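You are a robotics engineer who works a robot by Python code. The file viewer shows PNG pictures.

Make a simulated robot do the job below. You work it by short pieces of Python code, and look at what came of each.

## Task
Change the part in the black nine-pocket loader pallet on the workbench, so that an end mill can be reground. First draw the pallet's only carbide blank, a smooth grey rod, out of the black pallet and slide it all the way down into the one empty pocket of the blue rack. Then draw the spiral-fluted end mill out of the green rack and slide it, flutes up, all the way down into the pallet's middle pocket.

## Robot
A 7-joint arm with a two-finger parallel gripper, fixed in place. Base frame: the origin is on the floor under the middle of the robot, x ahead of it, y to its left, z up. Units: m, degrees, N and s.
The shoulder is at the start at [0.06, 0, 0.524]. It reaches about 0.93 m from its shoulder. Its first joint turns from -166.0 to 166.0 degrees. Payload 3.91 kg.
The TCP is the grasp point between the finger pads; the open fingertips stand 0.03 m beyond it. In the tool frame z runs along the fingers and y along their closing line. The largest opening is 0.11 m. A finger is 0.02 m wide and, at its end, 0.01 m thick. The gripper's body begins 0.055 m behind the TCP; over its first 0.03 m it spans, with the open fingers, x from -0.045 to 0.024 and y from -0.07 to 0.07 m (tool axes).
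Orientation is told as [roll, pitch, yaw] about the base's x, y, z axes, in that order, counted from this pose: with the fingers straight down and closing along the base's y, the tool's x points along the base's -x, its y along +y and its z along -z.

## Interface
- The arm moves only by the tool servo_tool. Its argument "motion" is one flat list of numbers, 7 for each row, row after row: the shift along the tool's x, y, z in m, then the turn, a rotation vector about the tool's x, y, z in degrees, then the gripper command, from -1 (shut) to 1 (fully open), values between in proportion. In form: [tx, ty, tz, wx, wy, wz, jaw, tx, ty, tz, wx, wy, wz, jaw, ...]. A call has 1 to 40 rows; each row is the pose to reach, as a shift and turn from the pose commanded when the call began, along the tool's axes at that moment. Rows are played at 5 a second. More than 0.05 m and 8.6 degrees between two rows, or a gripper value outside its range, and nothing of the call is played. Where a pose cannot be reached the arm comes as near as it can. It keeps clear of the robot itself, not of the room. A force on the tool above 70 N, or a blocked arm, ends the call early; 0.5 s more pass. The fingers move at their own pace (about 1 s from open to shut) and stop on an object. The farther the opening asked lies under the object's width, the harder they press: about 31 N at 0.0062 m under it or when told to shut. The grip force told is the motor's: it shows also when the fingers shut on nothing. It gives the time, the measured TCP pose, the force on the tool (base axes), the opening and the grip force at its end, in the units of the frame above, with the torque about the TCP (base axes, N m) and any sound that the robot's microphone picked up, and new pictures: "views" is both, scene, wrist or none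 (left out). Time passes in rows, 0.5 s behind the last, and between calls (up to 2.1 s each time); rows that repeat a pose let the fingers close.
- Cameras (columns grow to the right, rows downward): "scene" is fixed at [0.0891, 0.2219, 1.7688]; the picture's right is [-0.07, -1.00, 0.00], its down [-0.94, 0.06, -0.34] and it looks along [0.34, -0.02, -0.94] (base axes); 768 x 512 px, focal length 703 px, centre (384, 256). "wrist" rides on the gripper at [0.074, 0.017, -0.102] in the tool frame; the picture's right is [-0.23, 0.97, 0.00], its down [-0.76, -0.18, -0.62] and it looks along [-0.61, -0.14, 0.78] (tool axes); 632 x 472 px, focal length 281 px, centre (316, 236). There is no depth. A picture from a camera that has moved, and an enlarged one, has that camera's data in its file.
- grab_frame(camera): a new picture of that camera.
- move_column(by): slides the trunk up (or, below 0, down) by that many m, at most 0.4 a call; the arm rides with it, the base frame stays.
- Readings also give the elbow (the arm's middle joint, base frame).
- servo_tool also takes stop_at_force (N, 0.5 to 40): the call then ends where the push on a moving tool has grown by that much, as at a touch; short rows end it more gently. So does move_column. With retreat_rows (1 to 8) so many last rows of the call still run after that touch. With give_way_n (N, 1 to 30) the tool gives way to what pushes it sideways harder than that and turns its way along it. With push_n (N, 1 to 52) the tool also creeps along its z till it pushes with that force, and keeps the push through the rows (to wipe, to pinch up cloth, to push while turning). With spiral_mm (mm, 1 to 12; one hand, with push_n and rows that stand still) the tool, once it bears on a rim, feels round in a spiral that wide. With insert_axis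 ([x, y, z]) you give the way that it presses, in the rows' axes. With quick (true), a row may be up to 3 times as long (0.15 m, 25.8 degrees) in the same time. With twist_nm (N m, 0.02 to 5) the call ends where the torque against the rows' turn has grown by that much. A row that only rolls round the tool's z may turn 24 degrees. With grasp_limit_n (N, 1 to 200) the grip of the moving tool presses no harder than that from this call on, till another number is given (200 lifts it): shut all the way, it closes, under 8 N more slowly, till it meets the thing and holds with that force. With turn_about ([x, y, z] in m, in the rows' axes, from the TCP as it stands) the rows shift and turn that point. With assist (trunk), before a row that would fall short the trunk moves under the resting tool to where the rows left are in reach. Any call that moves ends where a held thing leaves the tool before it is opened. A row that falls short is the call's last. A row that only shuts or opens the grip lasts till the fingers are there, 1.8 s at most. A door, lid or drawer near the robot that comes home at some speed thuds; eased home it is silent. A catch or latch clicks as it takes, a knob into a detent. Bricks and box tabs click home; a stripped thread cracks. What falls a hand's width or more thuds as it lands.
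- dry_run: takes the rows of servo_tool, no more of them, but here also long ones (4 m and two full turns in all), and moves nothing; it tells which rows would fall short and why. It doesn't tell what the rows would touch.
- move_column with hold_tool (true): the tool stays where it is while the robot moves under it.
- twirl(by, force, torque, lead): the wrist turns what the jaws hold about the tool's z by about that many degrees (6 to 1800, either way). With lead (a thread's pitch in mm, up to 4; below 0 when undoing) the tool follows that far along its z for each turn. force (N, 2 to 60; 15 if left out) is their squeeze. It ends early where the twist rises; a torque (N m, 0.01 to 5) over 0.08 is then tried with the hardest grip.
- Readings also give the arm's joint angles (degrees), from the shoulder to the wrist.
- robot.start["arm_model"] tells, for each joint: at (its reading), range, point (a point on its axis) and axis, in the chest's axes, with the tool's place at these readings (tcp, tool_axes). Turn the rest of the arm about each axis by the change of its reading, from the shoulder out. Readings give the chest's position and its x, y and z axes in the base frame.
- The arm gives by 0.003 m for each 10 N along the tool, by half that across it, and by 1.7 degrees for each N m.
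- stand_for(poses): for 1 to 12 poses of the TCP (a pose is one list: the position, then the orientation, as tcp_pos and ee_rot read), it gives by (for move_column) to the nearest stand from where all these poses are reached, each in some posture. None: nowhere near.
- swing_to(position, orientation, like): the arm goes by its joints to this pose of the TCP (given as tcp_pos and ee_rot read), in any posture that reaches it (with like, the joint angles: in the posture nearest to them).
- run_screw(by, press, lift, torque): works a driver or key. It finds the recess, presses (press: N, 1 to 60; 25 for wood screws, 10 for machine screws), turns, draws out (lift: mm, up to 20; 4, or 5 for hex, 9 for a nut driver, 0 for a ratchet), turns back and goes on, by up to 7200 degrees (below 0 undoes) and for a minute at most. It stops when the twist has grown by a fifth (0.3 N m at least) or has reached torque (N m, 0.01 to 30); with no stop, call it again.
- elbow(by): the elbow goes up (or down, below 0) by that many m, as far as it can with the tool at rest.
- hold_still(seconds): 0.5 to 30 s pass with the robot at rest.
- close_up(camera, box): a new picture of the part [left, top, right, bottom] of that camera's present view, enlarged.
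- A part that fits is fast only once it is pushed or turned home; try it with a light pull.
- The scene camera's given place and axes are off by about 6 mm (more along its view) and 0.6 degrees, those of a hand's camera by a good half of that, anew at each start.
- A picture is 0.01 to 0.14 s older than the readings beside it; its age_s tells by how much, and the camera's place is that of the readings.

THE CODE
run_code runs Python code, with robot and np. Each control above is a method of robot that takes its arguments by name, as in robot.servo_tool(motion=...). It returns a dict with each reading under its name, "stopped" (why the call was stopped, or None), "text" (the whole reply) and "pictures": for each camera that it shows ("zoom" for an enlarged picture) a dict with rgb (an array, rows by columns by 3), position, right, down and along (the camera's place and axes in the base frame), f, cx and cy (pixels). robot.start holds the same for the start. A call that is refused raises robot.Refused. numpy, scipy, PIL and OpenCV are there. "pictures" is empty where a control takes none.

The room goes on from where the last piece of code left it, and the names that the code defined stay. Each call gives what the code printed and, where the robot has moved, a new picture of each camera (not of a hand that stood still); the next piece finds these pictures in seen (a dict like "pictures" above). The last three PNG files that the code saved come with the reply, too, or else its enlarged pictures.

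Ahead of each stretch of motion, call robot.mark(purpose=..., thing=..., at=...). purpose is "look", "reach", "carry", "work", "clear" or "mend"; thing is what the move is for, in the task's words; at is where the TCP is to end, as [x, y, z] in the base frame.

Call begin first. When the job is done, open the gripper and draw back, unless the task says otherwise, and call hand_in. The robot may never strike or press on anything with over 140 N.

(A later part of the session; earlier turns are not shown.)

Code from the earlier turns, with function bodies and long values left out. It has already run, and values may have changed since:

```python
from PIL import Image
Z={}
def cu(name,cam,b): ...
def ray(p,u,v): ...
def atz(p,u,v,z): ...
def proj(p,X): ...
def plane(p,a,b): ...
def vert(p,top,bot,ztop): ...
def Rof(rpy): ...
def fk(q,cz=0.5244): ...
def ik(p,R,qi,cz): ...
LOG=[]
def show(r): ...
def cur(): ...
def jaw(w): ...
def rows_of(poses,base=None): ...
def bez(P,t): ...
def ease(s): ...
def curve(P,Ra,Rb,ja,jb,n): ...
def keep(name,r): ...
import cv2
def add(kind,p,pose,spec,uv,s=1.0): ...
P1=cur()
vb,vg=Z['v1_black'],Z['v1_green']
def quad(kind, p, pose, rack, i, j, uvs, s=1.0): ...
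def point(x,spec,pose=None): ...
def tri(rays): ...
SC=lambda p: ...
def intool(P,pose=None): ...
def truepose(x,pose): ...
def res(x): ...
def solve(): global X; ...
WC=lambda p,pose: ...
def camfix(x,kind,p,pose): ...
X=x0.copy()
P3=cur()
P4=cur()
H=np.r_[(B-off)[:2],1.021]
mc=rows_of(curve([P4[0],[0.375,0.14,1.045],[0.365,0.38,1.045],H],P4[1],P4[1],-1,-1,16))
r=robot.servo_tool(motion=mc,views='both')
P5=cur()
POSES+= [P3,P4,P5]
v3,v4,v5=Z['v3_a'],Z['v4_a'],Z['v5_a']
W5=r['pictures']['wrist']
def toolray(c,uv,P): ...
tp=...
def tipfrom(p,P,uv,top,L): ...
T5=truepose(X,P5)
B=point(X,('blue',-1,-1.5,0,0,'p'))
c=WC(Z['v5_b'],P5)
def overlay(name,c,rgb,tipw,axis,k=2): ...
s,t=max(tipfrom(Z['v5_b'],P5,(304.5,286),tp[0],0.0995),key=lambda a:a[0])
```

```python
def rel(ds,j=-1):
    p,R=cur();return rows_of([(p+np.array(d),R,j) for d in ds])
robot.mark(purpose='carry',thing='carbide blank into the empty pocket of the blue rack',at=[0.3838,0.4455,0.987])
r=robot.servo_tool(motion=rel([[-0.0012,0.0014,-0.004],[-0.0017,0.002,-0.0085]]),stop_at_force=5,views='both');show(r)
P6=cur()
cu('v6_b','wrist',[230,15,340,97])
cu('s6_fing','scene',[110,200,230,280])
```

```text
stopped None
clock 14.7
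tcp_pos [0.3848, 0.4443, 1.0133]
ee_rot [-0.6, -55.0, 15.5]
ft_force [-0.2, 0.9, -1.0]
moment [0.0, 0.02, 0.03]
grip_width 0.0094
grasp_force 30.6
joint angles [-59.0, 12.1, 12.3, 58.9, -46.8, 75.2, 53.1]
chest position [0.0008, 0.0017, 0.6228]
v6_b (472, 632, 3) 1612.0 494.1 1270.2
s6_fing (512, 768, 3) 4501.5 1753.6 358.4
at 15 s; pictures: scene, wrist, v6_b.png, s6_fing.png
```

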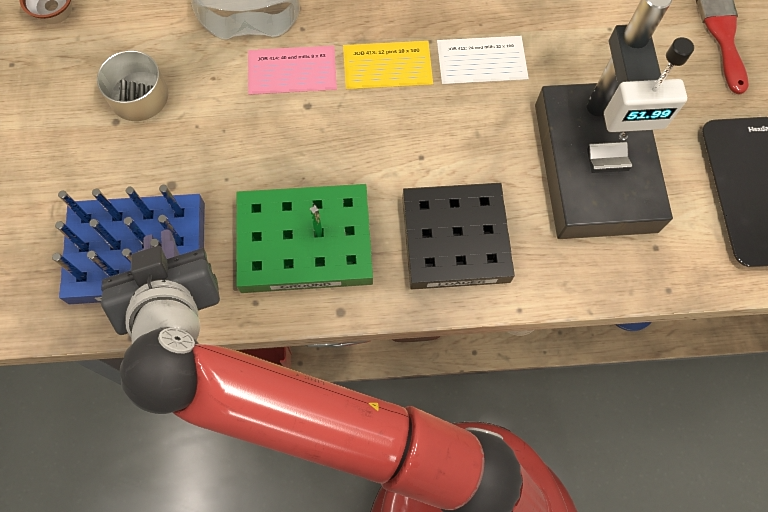

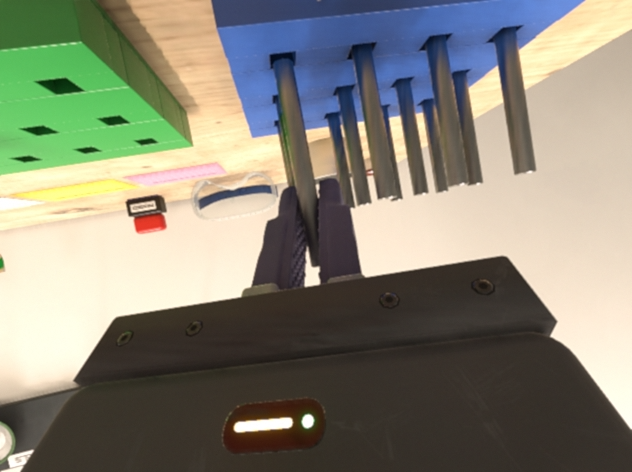

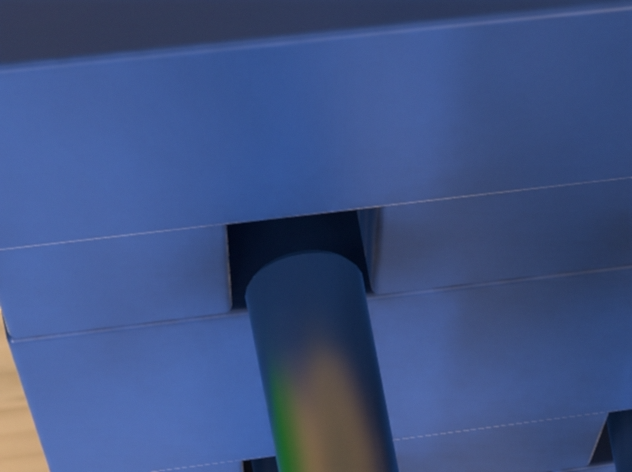

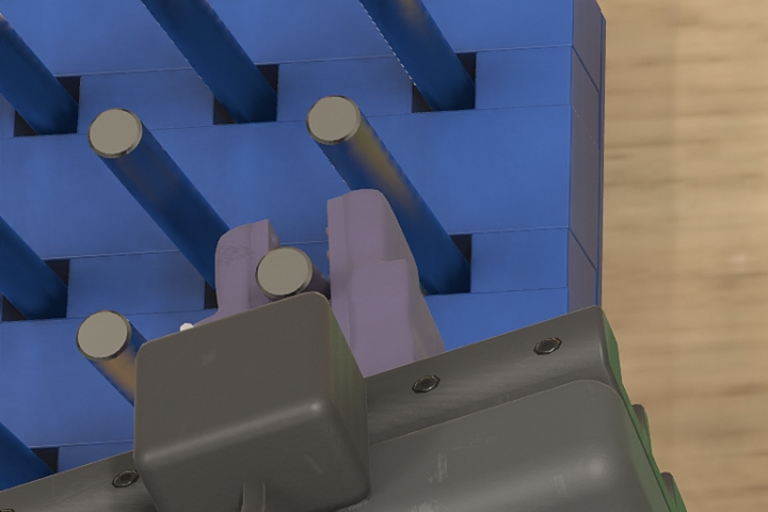

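```python
POSES+=[P6];W6=r['pictures']['wrist']
quad('w',Z['v6_b'],P6,'blue',-1,-1.5,[(226.5,224.5),(383.5,207),(374,293.5),(231,311.5)],1.5)
quad('w',Z['v5_b'],P5,'blue',-1,-1.5,[(225,100),(383.5,84),(375,182.5),(230.5,199)],1.5)
add('w',Z['v6_b'],P6,('blue',0,-.5,-1,-1,'p'),(609,412),2)
add('w',W6,P6,('blue',1,-1.5,1,-1,'c'),(252,137.5),1);add('w',W6,P6,('blue',-1,-1.5,-1,-1,'c'),(216.5,28),1)
add('w',W6,P6,('green',1,1.5,1,1,'c'),(193,146),1);add('w',W6,P6,('green',-1,1.5,0,0,'p'),(60.5,86),1)
add('s',Z['s6_fing'],P6,('f',-1,1,0.0094),(269,219),4);add('s',Z['s6_fing'],P6,('f',-1,-1,0.0094),(328,200),4)
solve()
B=point(X,('blue',-1,-1.5,0,0,'p'))
print('pocket off',B-truepose(X,P6)[0],'grasp off',point(X,('black',0,0,0,0,'p'))-truepose(X,P3)[0])
zt=truepose(X,P6)[0][2]+0.0175
print('top - pocket',atz(SC(Z['s6_fing']),284.5,271.5,zt)-B)
```

```text
rms 0.731491224866017
scene [-0.001  -0.0034  0.0077] [-0.8471 -0.1971 -0.2171]
wrist [ 0.0046  0.0036 -0.0047] [0.1708 0.0829 0.1923]
black [0.4214 0.0863] 0.05891339220427576 [0.001  0.0005]
green [0.4312 0.2863] 0.06514550300101472 [0.001  0.0005]
blue [0.4309 0.5063] 0.007971219733149881 [0.0012 0.0008]
[ 0.9292  0.04    0.0063  0.0257  0.0098  0.0305  0.001  -0.0001]
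 pose err [-0. -0. -0.] [-0.  0. -0.]
 pose err [-0.001   0.0008  0.0002] [-0.1936  0.091  -0.0154]
 pose err [ 0.0006  0.0003 -0.0001] [ 0.0119 -0.0099 -0.2434]
 pose err [ 0.0001 -0.0001  0.0005] [-0.0027  0.0005 -0.0539]
 pose err [ 0.0008 -0.0002  0.0002] [ 0.0492  0.0078 -0.1805]
 pose err [ 0.0003 -0.0008 -0.0007] [0.0034 0.0392 0.0019]
 pose err [-0.0007  0.0001 -0.0002] [ 0.0625 -0.1271  0.1967]
w ('black', 0, -1, -1, -1, 'p') [-2.9192 -0.892 ]
pocket off [ 0.0068  0.0019 -0.0838] grasp off [ 0.0057  0.0024 -0.0573]
top - pocket [-0.0004 -0.0001  0.1013]
at 15 s; pictures: none, as the robot has not moved
```

```python
zs=[.002,.005,.009,.014,.019,.023,.025,.0265,.028,.0295]
r=robot.servo_tool(motion=rel([[0,0.0002,-z] for z in zs]),stop_at_force=5,views='both');show(r)
P7=cur()
cu('v7_b','wrist',[200,50,400,200])
cu('s7_fing','scene',[110,200,230,280])
```

```text
stopped stopped in row 10: the force on the tool changed by as much as was asked; the commanded pose now lies on the row's line, as far along as the tool got
clock 17.4
tcp_pos [0.3826, 0.4455, 0.9863]
ee_rot [-0.4, -54.9, 15.4]
ft_force [-0.2, -0.4, 0.1]
moment [0.05, 0.02, -0.01]
grip_width 0.0094
grasp_force 30.7
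joint angles [-58.5, 10.2, 12.1, 66.1, -47.1, 71.2, 56.7]
chest position [0.0007, 0.0016, 0.6227]
v7_b (472, 632, 3) 882.9 366.3 585.3
s7_fing (512, 768, 3) 4501.5 1753.6 358.4
at 17 s; pictures: scene, wrist, v7_b.png, s7_fing.png
```

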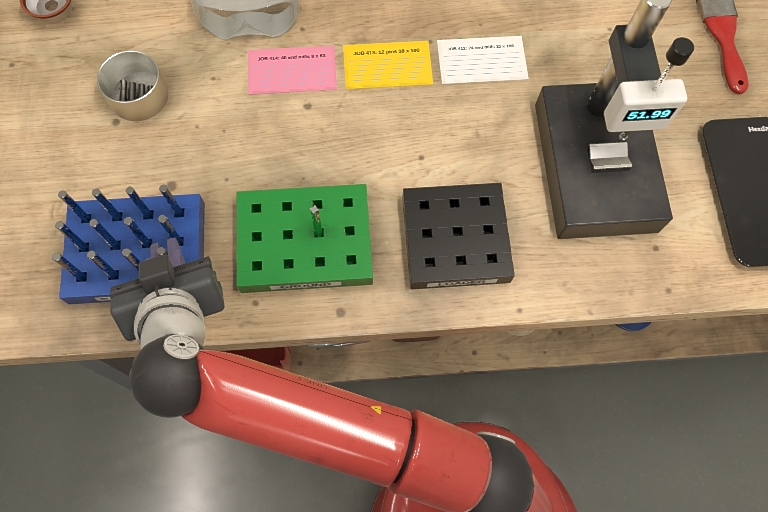

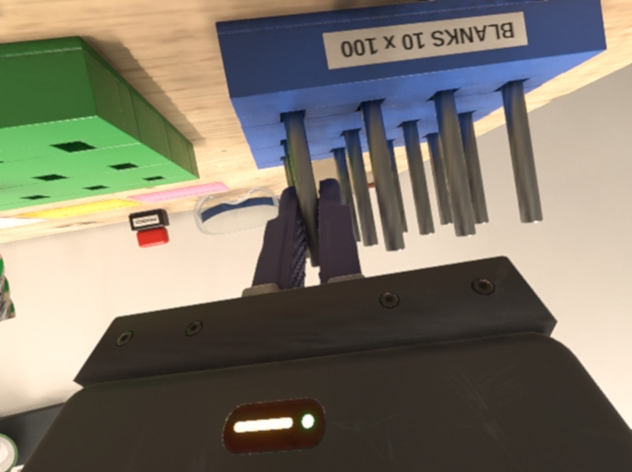

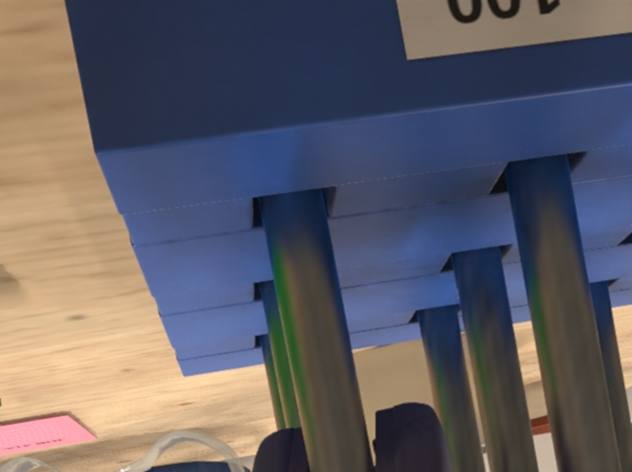

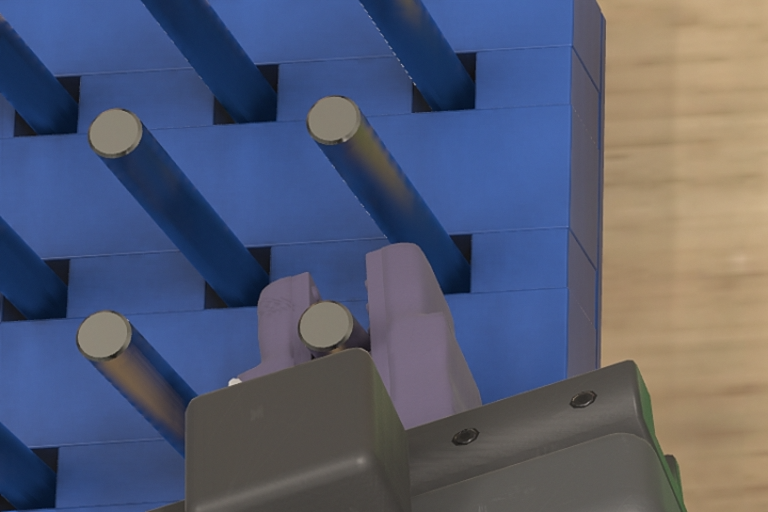

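```python
M=point(X,('green',0,-.5,0,0,'p'));print(M,tri([ray(SC(Z['g1']),346,162),ray(WC(vg,P1),346,421)]))
o,d=ray(WC(vg,P1),328,296);print('flute start',o+d*(((M-o)[:2]@d[:2])/(d[:2]@d[:2])))
p7,R7=P7;zt=R7[:,2];hz=np.r_[zt[:2],0]/np.linalg.norm(zt[:2])
G2=np.r_[M[:2],0.955]-0.012*zt
p7t=np.r_[(B-[0.0066,0.0018,0])[:2],0.9865]  # best estimate of where the hand is now
print(p7t,G2)
ctrl=[p7t,p7t-0.06*hz+[0,0,.012],p7t-0.11*hz+[0,0,.03],G2-0.12*hz+[0,0,.045],G2-0.06*hz+[0,0,.022],G2]
ts=np.linspace(0,1,400);pts=np.array([bez(ctrl,t) for t in ts]);sl=np.r_[0,np.cumsum(np.linalg.norm(np.diff(pts,axis=0),axis=1))];sl/=sl[-1]
n=20;path=[]
for i in range(1,n+1):
    s=ease(i/n);w=np.interp(s,[0,.15,.5,1],[.022,.022,.030,.030]);path.append((bez(ctrl,np.interp(s,sl,ts)),R7,jaw(w)))
rods=[point(X,('blue',i,j,0,0,'p')) for i in (-1,0,1) for j in (-1.5,-.5,.5,1.5)]+[M]
def clear(p,R,j,rods):
    w=(j+1)/2*.11;best=1
    boxes=[([-.01,w/2,-.055],[.01,w/2+.016,.03]),([-.01,-w/2-.016,-.055],[.01,-w/2,.03]),([-.045,-.07,-.09],[.024,.07,-.055])]
    Q=np.array([[r_[0],r_[1],z] for r_ in rods for z in np.linspace(.93,1.004,20)]);Q=(Q-p)@R
    return min(np.linalg.norm(Q-np.clip(Q,a,b),axis=1).min() for a,b in boxes)-.005
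for p,R,j in [(p7t,R7,jaw(.022))]+path: print(p,round(clear(p,R,j,rods),4))
print(robot.dry_run(motion=rows_of(path,(p7t,R7)))['text'])
```

```text
[0.4312 0.2663 0.9292] (array([0.4314, 0.2663, 1.004 ]), [np.float64(1.77770017671984e-05), np.float64(1.777700176711405e-05)])
flute start [0.4309 0.2666 0.9646]
[0.3843 0.4444 0.9865] [0.4217 0.2638 0.9619]
[0.3843 0.4444 0.9865] 0.0059
[0.3822 0.4439 0.9869] 0.0059
[0.3762 0.4422 0.9882] 0.0059
[0.3668 0.4393 0.9904] 0.0056
[0.3548 0.4345 0.9933] 0.0068
[0.3415 0.4264 0.9967] 0.0181
[0.329  0.4135 1.0001] 0.033
[0.3196 0.3959 1.0027] 0.0467
[0.3143 0.3751 1.004 ] 0.0602
[0.313  0.3527 1.0041] 0.0749
[0.3156 0.33   1.0029] 0.0837
[0.3218 0.3081 1.0004] 0.0698
[0.3316 0.2883 0.9965] 0.0573
[0.345  0.2723 0.9914] 0.0464
[0.361  0.262  0.9852] 0.0336
[0.3776 0.2577 0.9788] 0.0205
[0.3925 0.2577 0.9731] 0.0112
[0.4048 0.2596 0.9684] 0.0096
[0.4139 0.2617 0.9649] 0.0099
[0.4197 0.2632 0.9627] 0.01
[0.4217 0.2638 0.9619] 0.01
every row is in reach
at 17 s; pictures: scene, wrist
```

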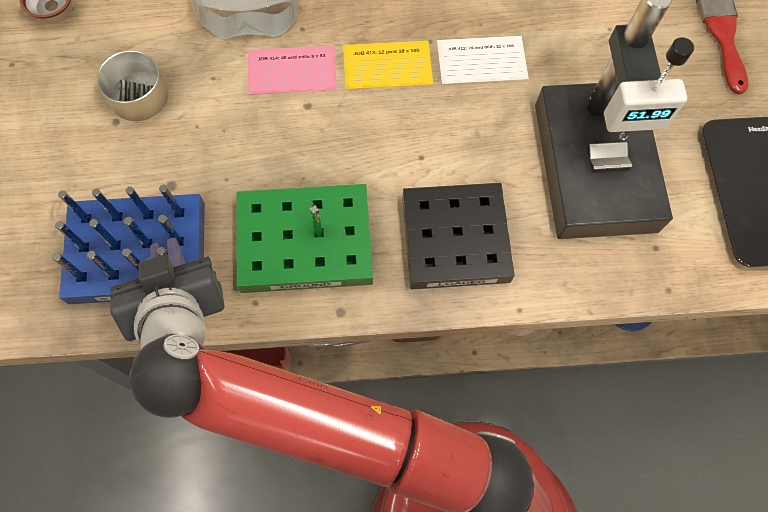

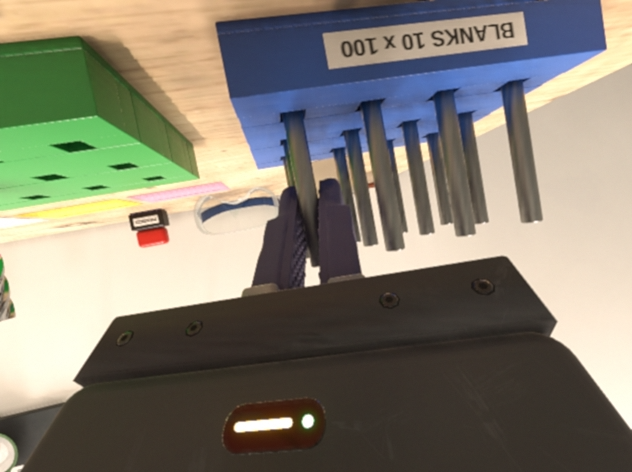

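```python
def sect(s0,s1,n):
    out=[]
    for i in range(1,n+1):
        s=s0+(s1-s0)*ease(i/n);w=np.interp(s,[0,.15,.5,1],[.022,.022,.030,.030]);out.append((bez(ctrl,np.interp(s,sl,ts)),R7,jaw(w)))
    return out
A=[(p7t,R7,jaw(.022))]+sect(0,.16,5);Bp=sect(.16,1,16)
robot.mark(purpose='clear',thing='carbide blank in the blue rack',at=[float(x) for x in A[-1][0]])
r=robot.servo_tool(motion=rows_of(A,(p7t,R7)),views='wrist');show(r);W8=r['pictures']['wrist'];P8=cur();Image.fromarray(W8['rgb']).save('w8.png')
if r['stopped'] is None and r['grip_width']>0.018:
    robot.mark(purpose='reach',thing='end mill in the green rack',at=[float(x) for x in G2])
    r=robot.servo_tool(motion=rows_of(Bp,(A[-1][0],R7)),views='both');show(r);P9=cur();W9=r['pictures']['wrist']
    cu('v9_a','wrist',[170,80,470,304]);cu('s9_fing','scene',[260,175,380,255])
```

```text
stopped None
clock 19.4
tcp_pos [0.3371, 0.4273, 0.9968]
ee_rot [-0.4, -54.9, 15.5]
ft_force [-0.2, 0.0, -0.3]
moment [-0.01, -0.01, 0.02]
grip_width 0.0222
grasp_force 0.0
joint angles [-61.0, 5.4, 13.6, 70.3, -48.2, 74.7, 59.5]
chest position [0.0005, 0.0014, 0.6228]
stopped None
clock 22.9
tcp_pos [0.4215, 0.2624, 0.964]
ee_rot [-0.6, -55.0, 15.6]
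ft_force [0.4, 0.6, -0.3]
moment [0.01, -0.02, 0.0]
grip_width 0.0284
grasp_force 0.1
joint angles [-55.5, -12.4, -6.0, 94.6, -36.4, 53.7, 43.8]
chest position [0.0004, 0.0007, 0.6238]
v9_a (472, 632, 3) 591.1 307.6 328.7
s9_fing (512, 768, 3) 4501.5 793.6 518.4
at 23 s; pictures: scene, wrist, w8.png, v9_a.png, s9_fing.png
```

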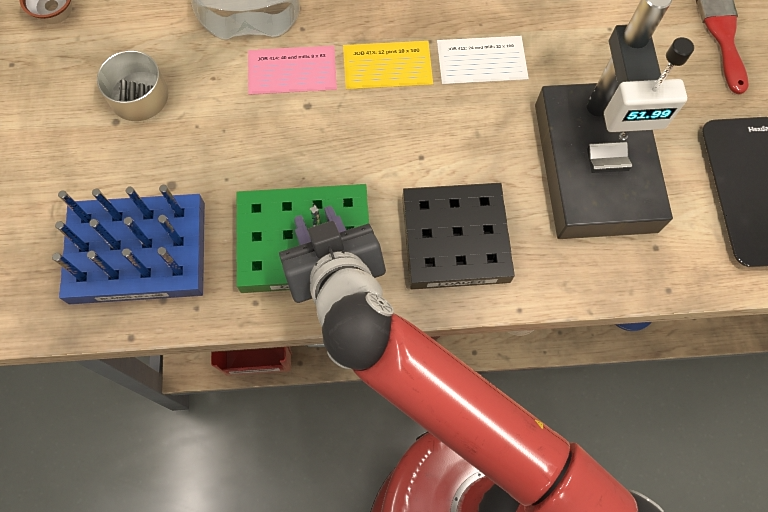

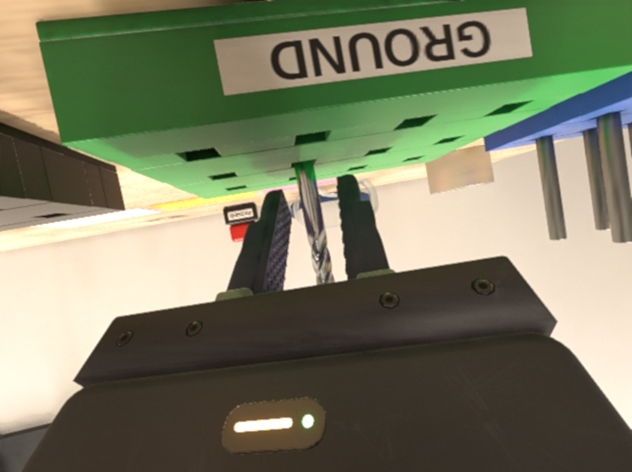

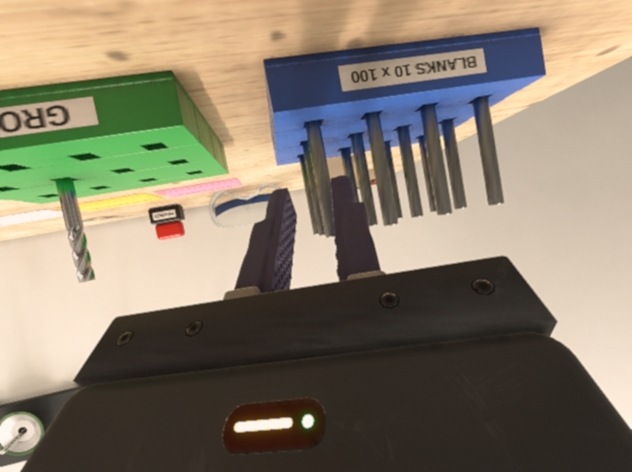

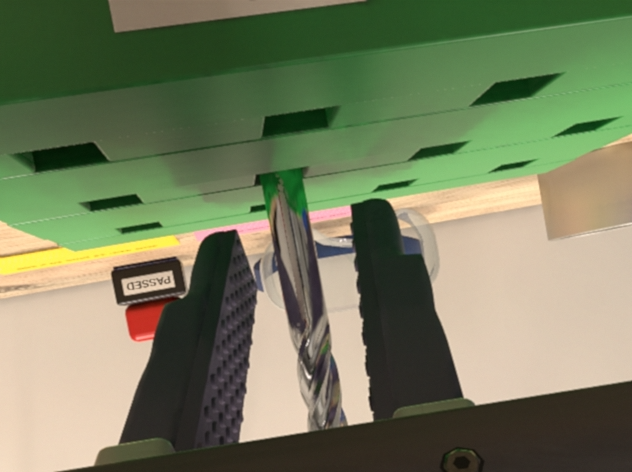

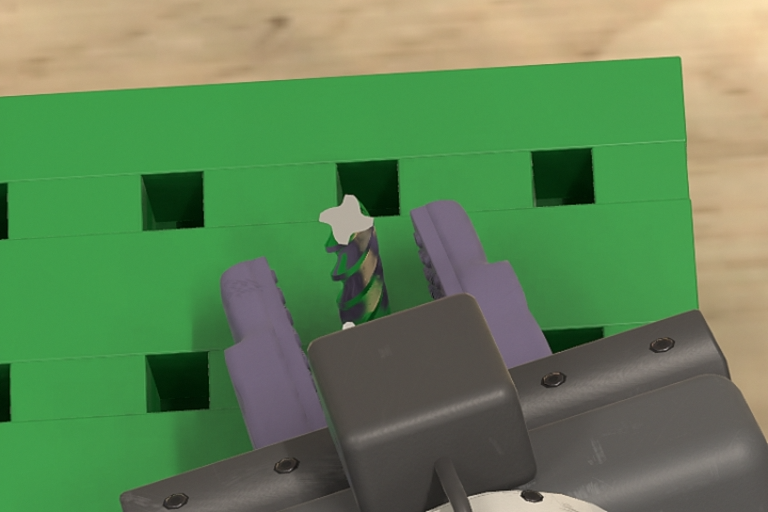

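```python
POSES+=[P9];v9=Z['v9_a']
quad('w',v9,P9,'green',-1,-1.5,[(9,154),(92,142),(110,161.5),(35,172.5)],1.3)
quad('w',v9,P9,'green',-1,-.5,[(265,116.5),(341,105.5),(329,127.5),(261,138)],1.3)
quad('w',v9,P9,'green',-1,.5,[(495,82.5),(565,72),(533,97),(470,106.5)],1.3)
for ij,uv in {(0,-1.5):(111,203),(0,.5):(439,150.7),(0,1.5):(587,126.7),(1,-1.5):(139,227.5),(1,.5):(394.5,185.5),(1,1.5):(513,166)}.items(): add('w',v9,P9,('green',*ij,0,0,'p'),uv,1)
add('w',W9,P9,('green',-1,-1.5,-1,-1,'c'),(62,143.5),1)
add('w',v9,P9,('f',1,-1,0.0284),(235.5,229.5),2);add('w',v9,P9,('f',1,1,0.0284),(351,204),2)
add('s',Z['s9_fing'],P9,('f',-1,1,0.0284),(266,256),4);add('s',Z['s9_fing'],P9,('f',-1,-1,0.0284),(410,208),4)
solve()
T9=truepose(X,P9);M=point(X,('green',0,-.5,0,0,'p'))
for z in (0.93,0.955,1.004): print(intool(np.r_[M[:2],z],T9))
print(M-T9[0])
```

```text
rms 0.7233047770629432
scene [-0.0008 -0.0035  0.0076] [-0.848  -0.193  -0.2347]
wrist [ 0.0046  0.0037 -0.0047] [0.1747 0.0839 0.2017]
black [0.4214 0.0861] 0.040544545052757126 [0.001  0.0005]
green [0.4312 0.2861] 0.044933690971191154 [0.001  0.0005]
blue [0.431 0.506] -0.01047482626215967 [0.0011 0.0008]
[ 0.9293  0.04    0.0063  0.0257  0.0098  0.0305  0.001  -0.0001]
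 pose err [ 0. -0.  0.] [ 0.  0. -0.]
 pose err [-0.001   0.0006  0.0003] [-0.1992  0.0875 -0.0275]
 pose err [0.0006 0.0002 0.    ] [ 0.0064 -0.0136 -0.2536]
 pose err [ 0.0001 -0.0002  0.0006] [-0.009  -0.0032 -0.0617]
 pose err [ 0.0009 -0.0003  0.0003] [ 0.0441  0.0015 -0.1897]
 pose err [ 0.0004 -0.001  -0.0006] [-0.0111  0.0356 -0.0157]
 pose err [-0.0007 -0.0001 -0.0001] [ 0.046  -0.133   0.1824]
 pose err [-0.0003  0.0009 -0.0004] [0.0439 0.0269 0.082 ]
w ('black', 0, -1, -1, -1, 'p') [-2.9277 -0.8995]
[0.0215 0.0003 0.0277]
[0.0011 0.0001 0.0134]
[-0.0391 -0.0001 -0.0147]
[ 0.01    0.0028 -0.0342]
at 23 s; pictures: none, as the robot has not moved
```

```python
r=robot.servo_tool(motion=[0,0,0,0,0,0,-1],views='wrist');show(r);P10=cur()
cu('s10_fing','scene',[260,175,380,255])
if 0.006<r['grip_width']<0.0115 and np.linalg.norm(r['ft_force'])<6:
    robot.mark(purpose='work',thing='draw the end mill out of the green rack',at=[float(x) for x in T9[0]+[0,0,0.038]])
    r=robot.servo_tool(motion=rel([[0,0,0.038*i/8] for i in range(1,9)]),stop_at_force=10,views='both');show(r);P11=cur();W11=r['pictures']['wrist']
    cu('v11_a','wrist',[200,50,400,200]);cu('s11_fing','scene',[260,165,380,245])
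```

```text
stopped None
clock 23.7
tcp_pos [0.4208, 0.2636, 0.9637]
ee_rot [-0.5, -54.9, 15.7]
ft_force [-1.0, -0.3, -0.5]
moment [0.02, 0.01, 0.05]
grip_width 0.0093
grasp_force 30.7
joint angles [-55.5, -12.4, -5.9, 94.5, -36.4, 53.8, 43.8]
chest position [0.0003, 0.0007, 0.6238]
s10_fing (512, 768, 3) 4501.5 793.6 518.4
stopped None
clock 25.7
tcp_pos [0.4222, 0.2647, 0.9997]
ee_rot [-0.5, -54.9, 15.7]
ft_force [-0.6, 0.4, -1.1]
moment [0.0, 0.02, 0.02]
grip_width 0.0093
grasp_force 31.3
joint angles [-55.6, -10.6, -6.0, 86.6, -33.9, 58.8, 39.5]
chest position [0.0004, 0.0008, 0.6238]
v11_a (472, 632, 3) 882.9 366.3 585.3
s11_fing (512, 768, 3) 4501.5 793.6 582.4
at 26 s; pictures: scene, wrist, s10_fing.png, v11_a.png, s11_fing.png
```

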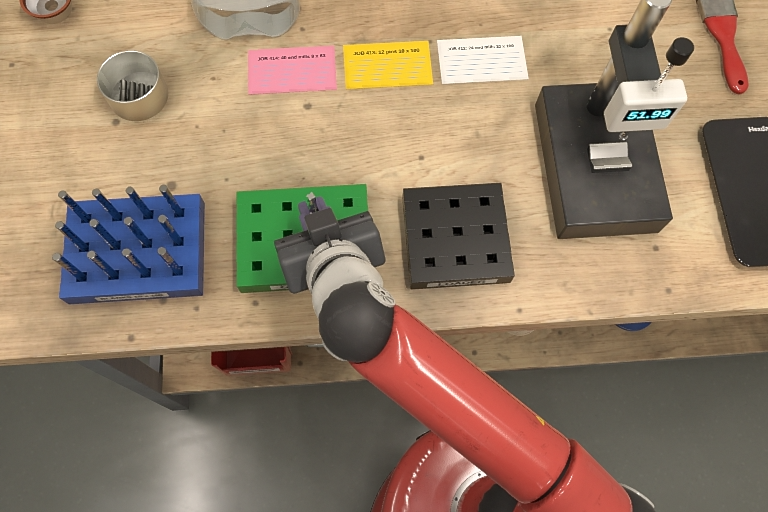

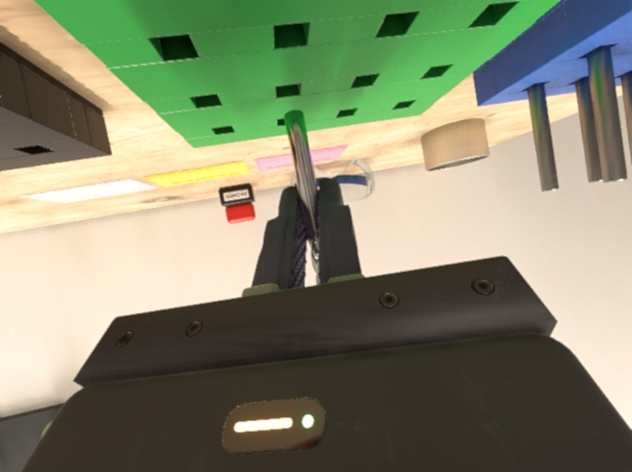

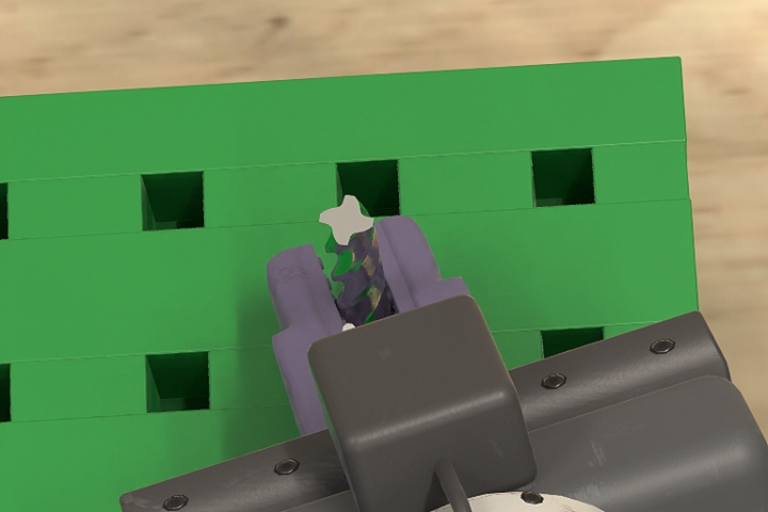

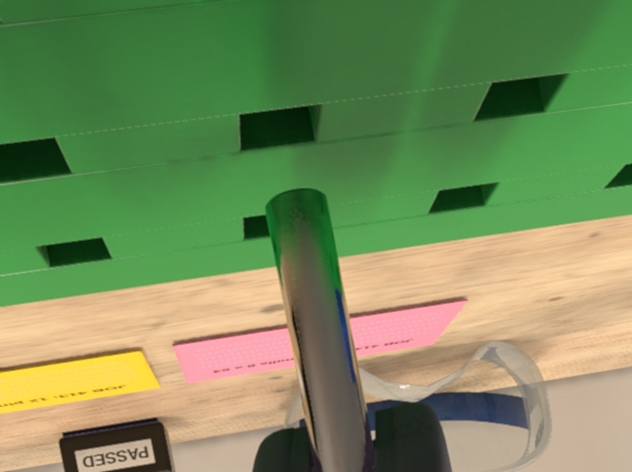

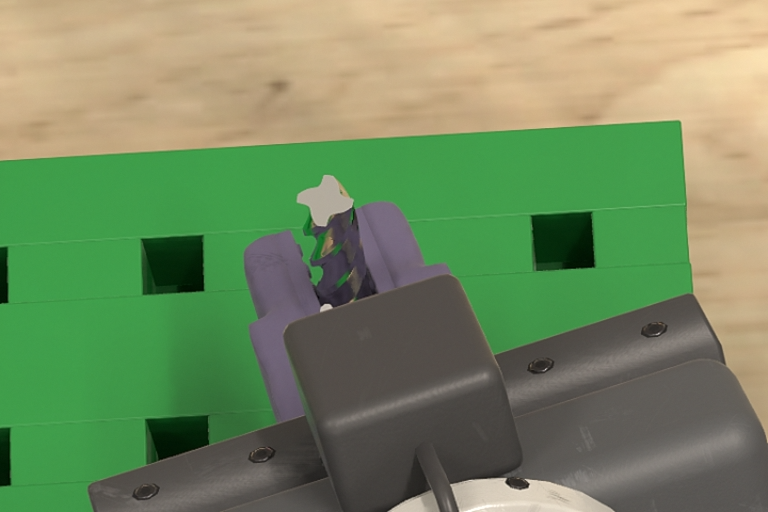

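```python
POSES+=[P11];v11=Z['v11_a']
quad('w',v11,P11,'green',0,-.5,[(239,114),(322,104.5),(315,141),(240.5,151)],1.3)
quad('w',v11,P11,'green',0,.5,[(491,83.5),(569.5,73.5),(544,111.5),(473,121)],1.3)
quad('w',v11,P11,'green',1,.5,[(439.5,190.5),(499.5,182),(485,205.5),(429,213.5)],1.3)
quad('w',v11,P11,'green',1,-1.5,[(36,246),(103,237),(112,259.5),(50,268)],1.3)
for ij,uv in {(-1,-1.5):(175.5,48),(-1,-.5):(291.5,35.5),(-1,.5):(397,24.5),(-1,1.5):(494,14.5),(0,1.5):(437,72),(1,1.5):(404,104.5)}.items(): add('w',W11,P11,('green',*ij,0,0,'p'),uv,.8)
add('s',Z['s11_fing'],P11,('f',-1,1,0.0093),(290,229),4)
solve()
T11=truepose(X,P11);M=point(X,('green',0,-.5,0,0,'p'));K=point(X,('black',0,0,0,0,'p'))
off2=M-truepose(X,P9)[0];print(off2,M-T11[0])
H2=K-off2+[0,0,0.030]
p=T11[0]
m=rows_of(curve([p,p+[0,-0.03,0.014],H2+[0,0.01,0.026],H2],T11[1],T11[1],-1,-1,11),T11)
print(H2,robot.dry_run(motion=m)['text'])
robot.mark(purpose='carry',thing="end mill to the black pallet's middle pocket",at=[float(x) for x in H2])
r=robot.servo_tool(motion=m,views='both');show(r);P12=cur();W12=r['pictures']['wrist']
cu('v12_a','wrist',[200,50,400,200]);cu('s12_fing','scene',[415,165,535,245])
```

```text
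rms 0.7177889555069973
scene [-0.0008 -0.0034  0.0077] [-0.8478 -0.1954 -0.2367]
wrist [ 0.0046  0.0038 -0.0047] [0.1934 0.0966 0.2163]
black [0.4215 0.0862] 0.03635885624205277 [0.001  0.0005]
green [0.4313 0.2862] 0.04682608419340274 [0.0009 0.0005]
blue [0.4311 0.5062] -0.012704189793576742 [0.0011 0.0007]
[ 0.9293  0.04    0.0063  0.0257  0.0098  0.0305  0.001  -0.0001]
 pose err [ 0. -0.  0.] [ 0. -0. -0.]
 pose err [-0.0009  0.0007  0.0002] [-0.1963  0.0752 -0.0066]
 pose err [ 0.0007  0.0002 -0.0001] [ 0.0079 -0.0261 -0.2354]
 pose err [ 0.0002 -0.0001  0.0005] [-0.0081 -0.0118 -0.0457]
 pose err [ 0.0009 -0.0002  0.0002] [ 0.0457 -0.0102 -0.1717]
 pose err [ 0.0005 -0.0009 -0.0007] [-0.008   0.0248  0.0049]
 pose err [-0.0006 -0.     -0.0002] [ 0.0508 -0.1408  0.2026]
 pose err [-0.0002  0.001  -0.0005] [0.0455 0.0151 0.1046]
 pose err [-0.0006 -0.0006  0.0004] [-0.0138  0.0908 -0.1672]
w ('black', 0, -1, -1, -1, 'p') [-2.9242 -0.9023]
[ 0.01    0.0028 -0.0342] [ 0.0098  0.0021 -0.0708]
[0.4115 0.0834 0.9935] every row is in reach
stopped None
clock 28.8
tcp_pos [0.4103, 0.0824, 0.9937]
ee_rot [-0.5, -54.9, 15.7]
ft_force [0.3, 0.4, -1.3]
moment [-0.03, 0.02, 0.01]
grip_width 0.0093
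grasp_force 31.3
joint angles [-55.8, -29.7, -20.3, 99.6, -29.8, 56.5, 22.2]
chest position [0.0005, 0.0012, 0.6227]
v12_a (472, 632, 3) 882.9 366.3 585.3
s12_fing (512, 768, 3) 4501.5 -198.4 582.4
at 29 s; pictures: scene, wrist, v12_a.png, s12_fing.png
```

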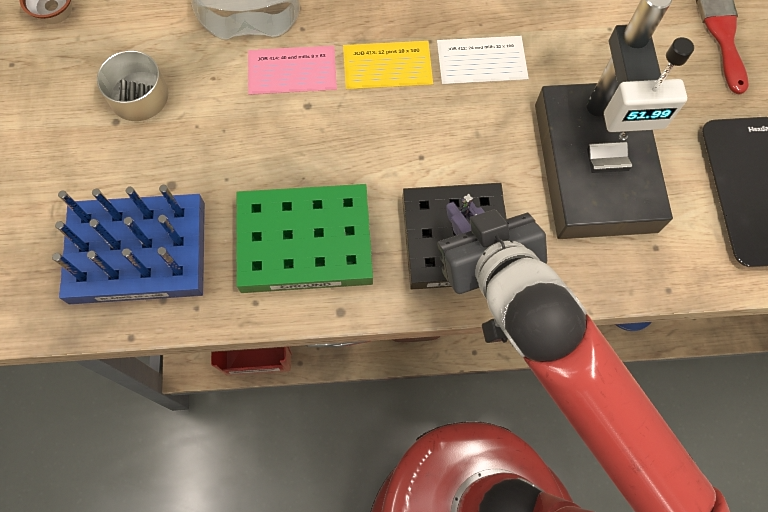

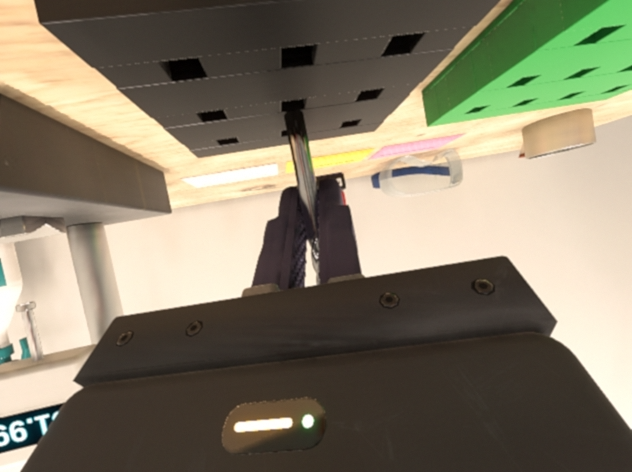

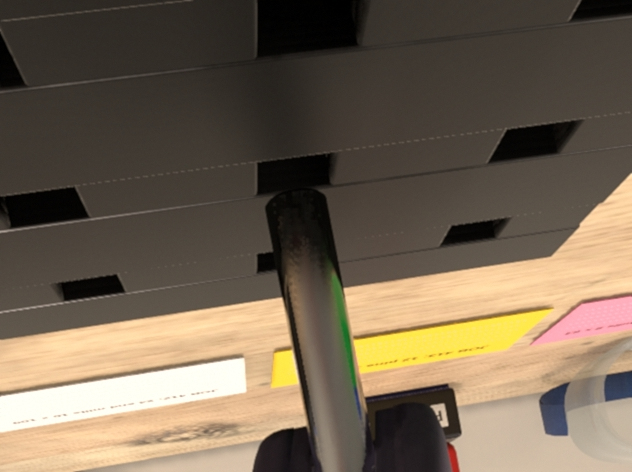

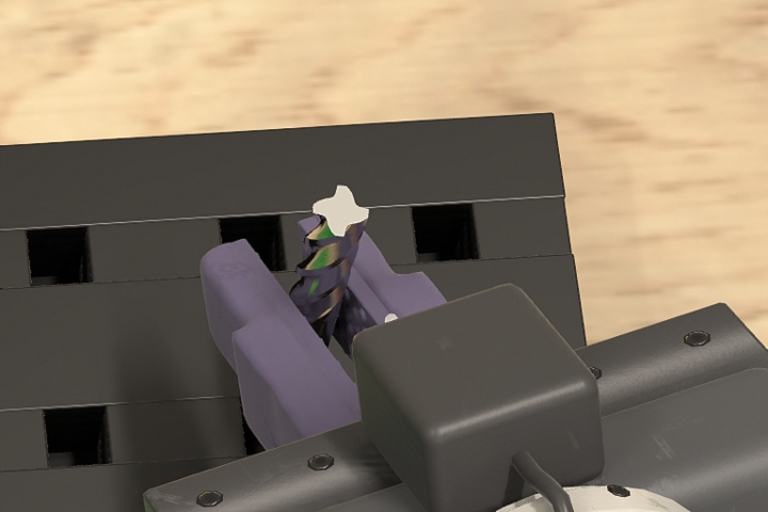

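```python
POSES+=[P12];v12=Z['v12_a']
quad('w',v12,P12,'black',0,0,[(256.5,163),(337,152),(332,184),(257.5,195)],1.3)
quad('w',v12,P12,'black',0,1,[(506.5,129),(583,119),(559,152.5),(489,162.5)],1.3)
quad('w',v12,P12,'black',1,1,[(451.5,226),(511,217.5),(496.5,237.5),(440,246)],1.3)
quad('w',v12,P12,'black',1,-1,[(52,284),(117,274),(126,292.5),(64,301.5)],1.3)
quad('w',v12,P12,'black',0,-1,[None,(75,186.5),(91,217.5),None],1.3)
quad('w',v12,P12,'black',-1,0,[None,None,(359,45.5),(256.5,58.5)],1.3)
add('w',v12,P12,('black',-1,-1,1,1,'p'),(26,86.5),1.3);add('w',v12,P12,('black',1,1,1,1,'c'),(551,256),1.3)
add('w',W12,P12,('black',-1,-1,-1,-1,'c'),(40,24),1);add('w',W12,P12,('green',1,-1.5,1,-1,'c'),(427,126),1)
add('s',Z['s12_fing'],P12,('f',-1,1,0.0093),(245,238),4);add('s',Z['s12_fing'],P12,('f',-1,-1,0.0093),(298,221),4)
solve()
T12=truepose(X,P12);K=point(X,('black',0,0,0,0,'p'));M=point(X,('green',0,-.5,0,0,'p'));T9=truepose(X,P9)
print('needed by wrist',(K-T12[0])-(M-T9[0]))
dz=T12[0][2]-T9[0][2]
a=atz(SC(Z['s10_fing']),346,220,1.004)-M;b=atz(SC(Z['s12_fing']),340.5,210.5,1.004+dz)-K
print('top at grasp',a,'top now',b)
c=WC(v12,P12);print(proj(c,K+[0,0,dz-0.0245]))
```

```text
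rms 0.7162042004253357
scene [-0.0009 -0.0033  0.0078] [-0.8482 -0.197  -0.2481]
wrist [ 0.0046  0.0038 -0.0047] [0.2174 0.0967 0.2396]
black [0.4214 0.0862] 0.02560052612559501 [0.001  0.0005]
green [0.4313 0.2862] 0.03399457142337765 [0.0009 0.0005]
blue [0.4311 0.5062] -0.027155297138641146 [0.0011 0.0007]
[ 0.9293  0.04    0.0062  0.0257  0.0098  0.0305  0.001  -0.0001]
 pose err [-0.  0.  0.] [ 0. -0. -0.]
 pose err [-0.001   0.0007  0.0003] [-0.201   0.0747  0.0159]
 pose err [0.0006 0.0002 0.    ] [ 0.0023 -0.0271 -0.2147]
 pose err [ 0.0001 -0.0002  0.0006] [-0.0098 -0.0141 -0.022 ]
 pose err [ 0.0009 -0.0003  0.0003] [ 0.0411 -0.011  -0.15  ]
 pose err [ 0.0005 -0.0009 -0.0006] [-0.0151  0.0228  0.0198]
 pose err [-0.0006 -0.     -0.0001] [ 0.0447 -0.1433  0.2176]
 pose err [-0.0002  0.001  -0.0004] [0.0408 0.0149 0.1226]
 pose err [-0.0007 -0.0006  0.0005] [-0.0193  0.0895 -0.1488]
 pose err [ 0.0004  0.0002 -0.0005] [ 0.0569  0.016  -0.2008]
w ('black', 0, -1, -1, -1, 'p') [-2.9143 -0.8998]
needed by wrist [ 0.0007  0.0008 -0.0296]
top at grasp [0.     0.0002 0.0747] top now [-0.0004 -0.0004  0.1043]
[301.8509 205.7602]
at 29 s; pictures: none, as the robot has not moved
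```

```python
robot.mark(purpose='carry',thing="end mill into the black pallet's middle pocket",at=[float(x) for x in K-off2])
zs=[.002,.0045,.007,.011,.016,.021,.025,.028,.0297,.0312,.0327]
r=robot.servo_tool(motion=rel([[0.0005,0.0007,-z] for z in zs]),stop_at_force=5,views='both');show(r)
P13=cur()
cu('v13_a','wrist',[200,90,400,240]);cu('s13_fing','scene',[415,175,535,255])
print(proj(SC(Z['s13_fing']),np.r_[K[:2],1.004]))
```

```text
stopped stopped in row 11: the force on the tool changed by as much as was asked; the commanded pose now lies on the row's line, as far along as the tool got
clock 31.7
tcp_pos [0.411, 0.0836, 0.9644]
ee_rot [-0.4, -55.2, 15.4]
ft_force [0.5, 0.1, 1.6]
moment [0.02, -0.01, -0.02]
grip_width 0.0093
grasp_force 30.6
joint angles [-54.1, -31.2, -19.9, 105.7, -30.7, 51.8, 23.9]
chest position [0.0004, 0.0012, 0.6226]
v13_a (472, 632, 3) 882.9 366.3 459.4
s13_fing (512, 768, 3) 4501.5 -198.4 518.4
[317.8759 210.7526]
at 32 s; pictures: scene, wrist, v13_a.png, s13_fing.png
```

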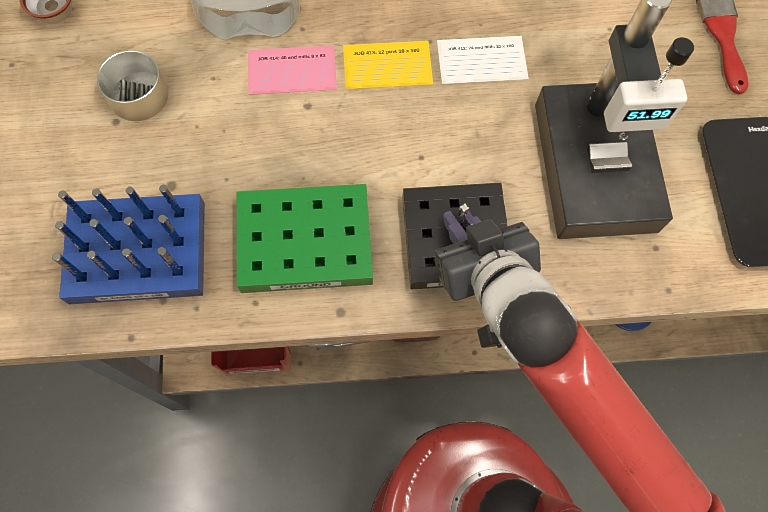

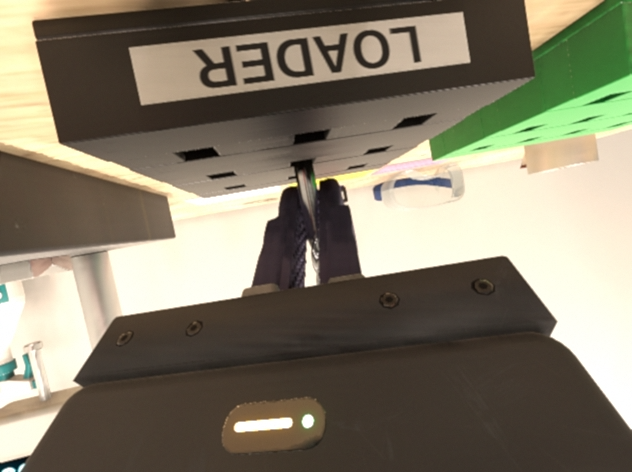

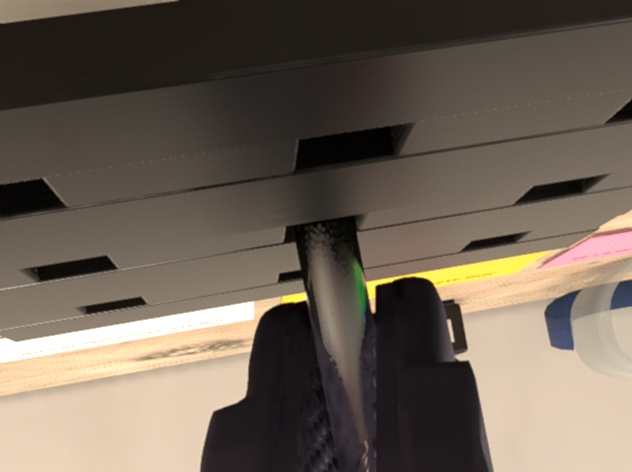

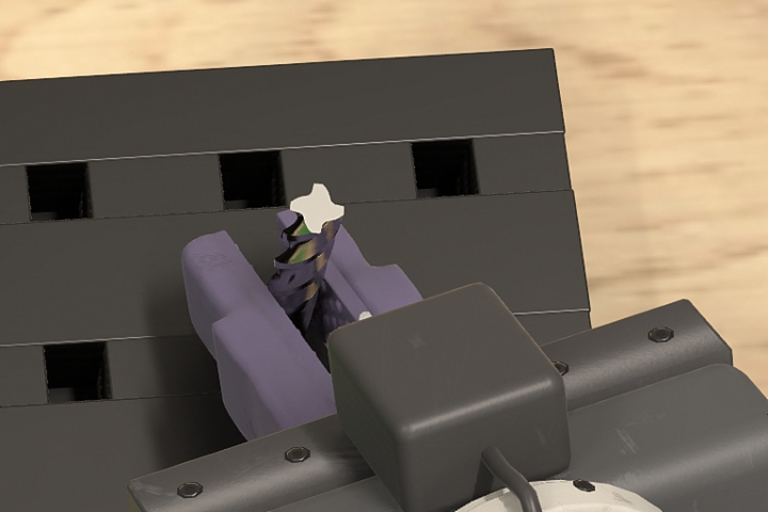

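```python
p,R=P13;E=p-0.125*R[:,2]
m=rows_of([(p,R,jaw(.03))]+curve([p,E],R,R,jaw(.03),1,8))
print(robot.dry_run(motion=m)['text'])
robot.mark(purpose='clear',thing='end mill in the black pallet',at=[float(x) for x in E])
r=robot.servo_tool(motion=m,views='both');show(r);P14=cur()
cu('e_blue','scene',[45,170,215,315]);cu('e_black','scene',[390,170,530,300]);cu('e_w','wrist',[170,40,410,220])
B=point(X,('blue',-1,-1.5,0,0,'p'))
print('expected tops',proj(SC(Z['e_blue']),np.r_[B[:2],1.004]),proj(SC(Z['e_black']),np.r_[K[:2],1.004]),proj(WC(Z['e_w'],P14),np.r_[K[:2],1.004]))
print([l for r_ in LOG for l in r_['text'].split('\n') if 'sound' in l.lower() or 'heard' in l.lower()])
```

```text
every row is in reach
stopped None
clock 34.8
tcp_pos [0.3125, 0.0572, 1.0361]
ee_rot [-0.6, -55.3, 15.8]
ft_force [0.8, 0.0, -0.6]
moment [0.03, 0.0, 0.02]
grip_width 0.1098
grasp_force 0.0
joint angles [-51.6, -38.4, -9.4, 96.6, -29.0, 70.3, 22.8]
chest position [0.0001, 0.001, 0.6227]
e_blue (512, 768, 3) 2483.6 1280.9 303.7
e_black (512, 768, 3) 2770.1 84.7 338.7
e_w (472, 632, 3) 735.7 384.2 514.0
expected tops [493.6508 283.632 ] [402.4021 149.3822] [404.5024 384.9786]
[]
at 35 s; pictures: scene, wrist, e_blue.png, e_black.png, e_w.png
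```

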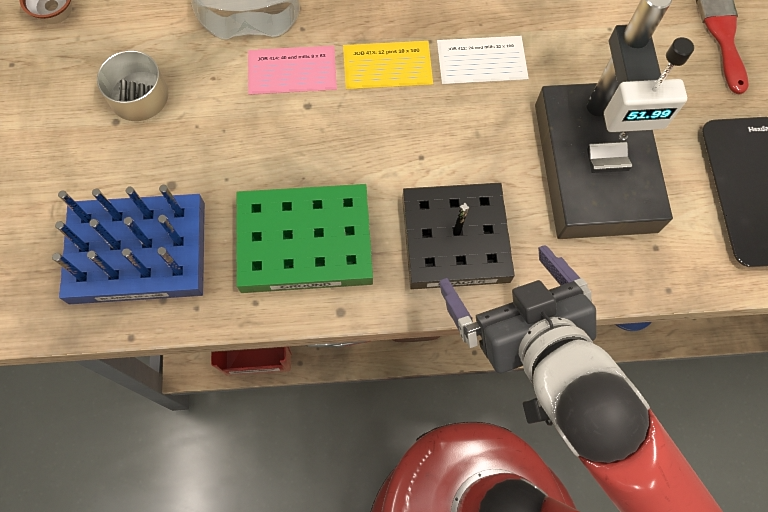

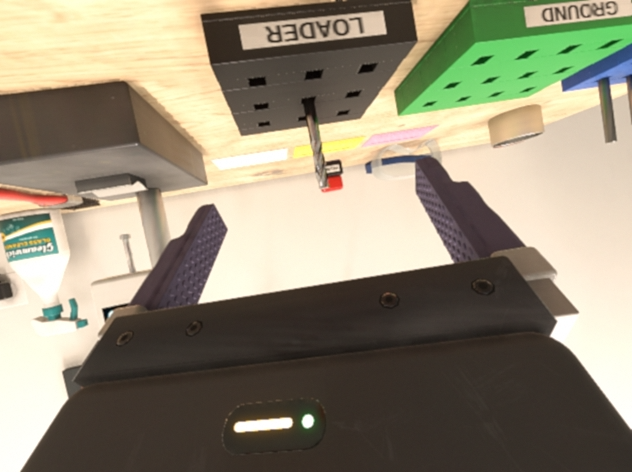

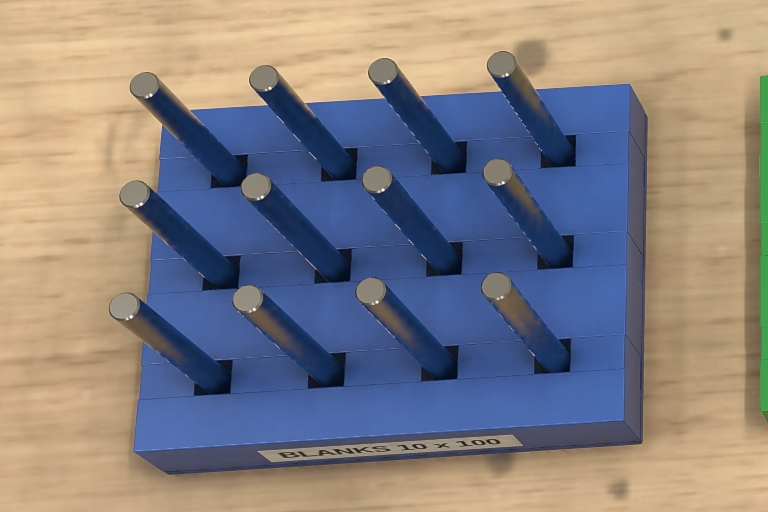

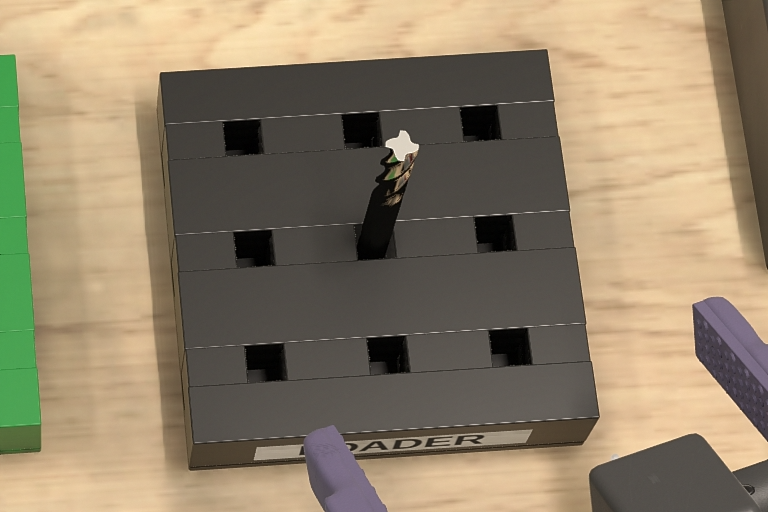

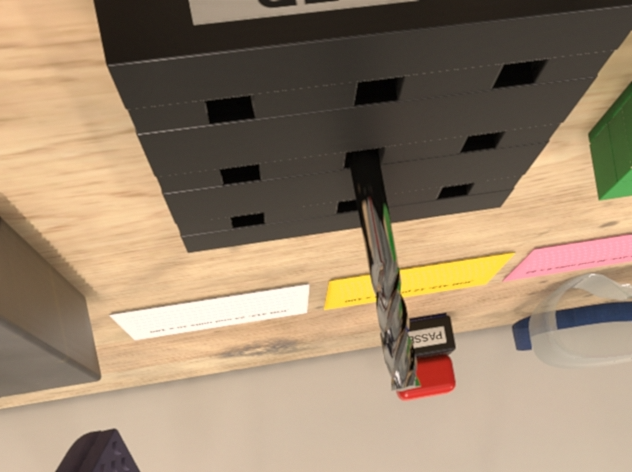

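```python
POSES+=[P14];ew=Z['e_w']
for ij,uv in {(-1,-1):(228,110),(-1,0):(379.5,91),(-1,1):(520.5,73.5),(0,-1):(238.5,174.5),(0,1):(482.5,142.5),(1,-1):(246.5,220.5),(1,1):(455.5,191.5)}.items(): add('w',ew,P14,('black',*ij,0,0,'p'),uv,1)
for (a,b),uv in {(-1,-1):(107,66),(1,-1):(187.5,252),(1,1):(503,206)}.items(): add('w',ew,P14,('black',a,b,a,b,'c'),uv,1)
import io,contextlib
with contextlib.redirect_stdout(io.StringIO()): solve()
t=tri([ray(SC(Z['e_black']),402,145.5),ray(WC(ew,P14),405,388)]);print('mill top',t,t[0]-point(X,('black',0,0,0,0,'p')))
print('mill top in green',tri([ray(SC(Z['g1']),346,162),ray(WC(vg,P1),346,421)])[0]-point(X,('green',0,-.5,0,0,'p')))
B=point(X,('blue',-1,-1.5,0,0,'p'));o,d=ray(SC(Z['e_blue']),495.5,285);print('blank top',o+d*(((B-o)[:2]@d[:2])/(d[:2]@d[:2]))-B)
```

```text
mill top (array([0.4225, 0.0861, 1.0043]), [np.float64(3.295401881476629e-05), np.float64(3.2954018814787995e-05)]) [ 0.0012 -0.      0.0749]
mill top in green [0.0002 0.     0.0748]
blank top [ 0.0001 -0.0001  0.073 ]
at 35 s; pictures: none, as the robot has not moved
```

Request:
hand_in()

```text
Handed in.
```

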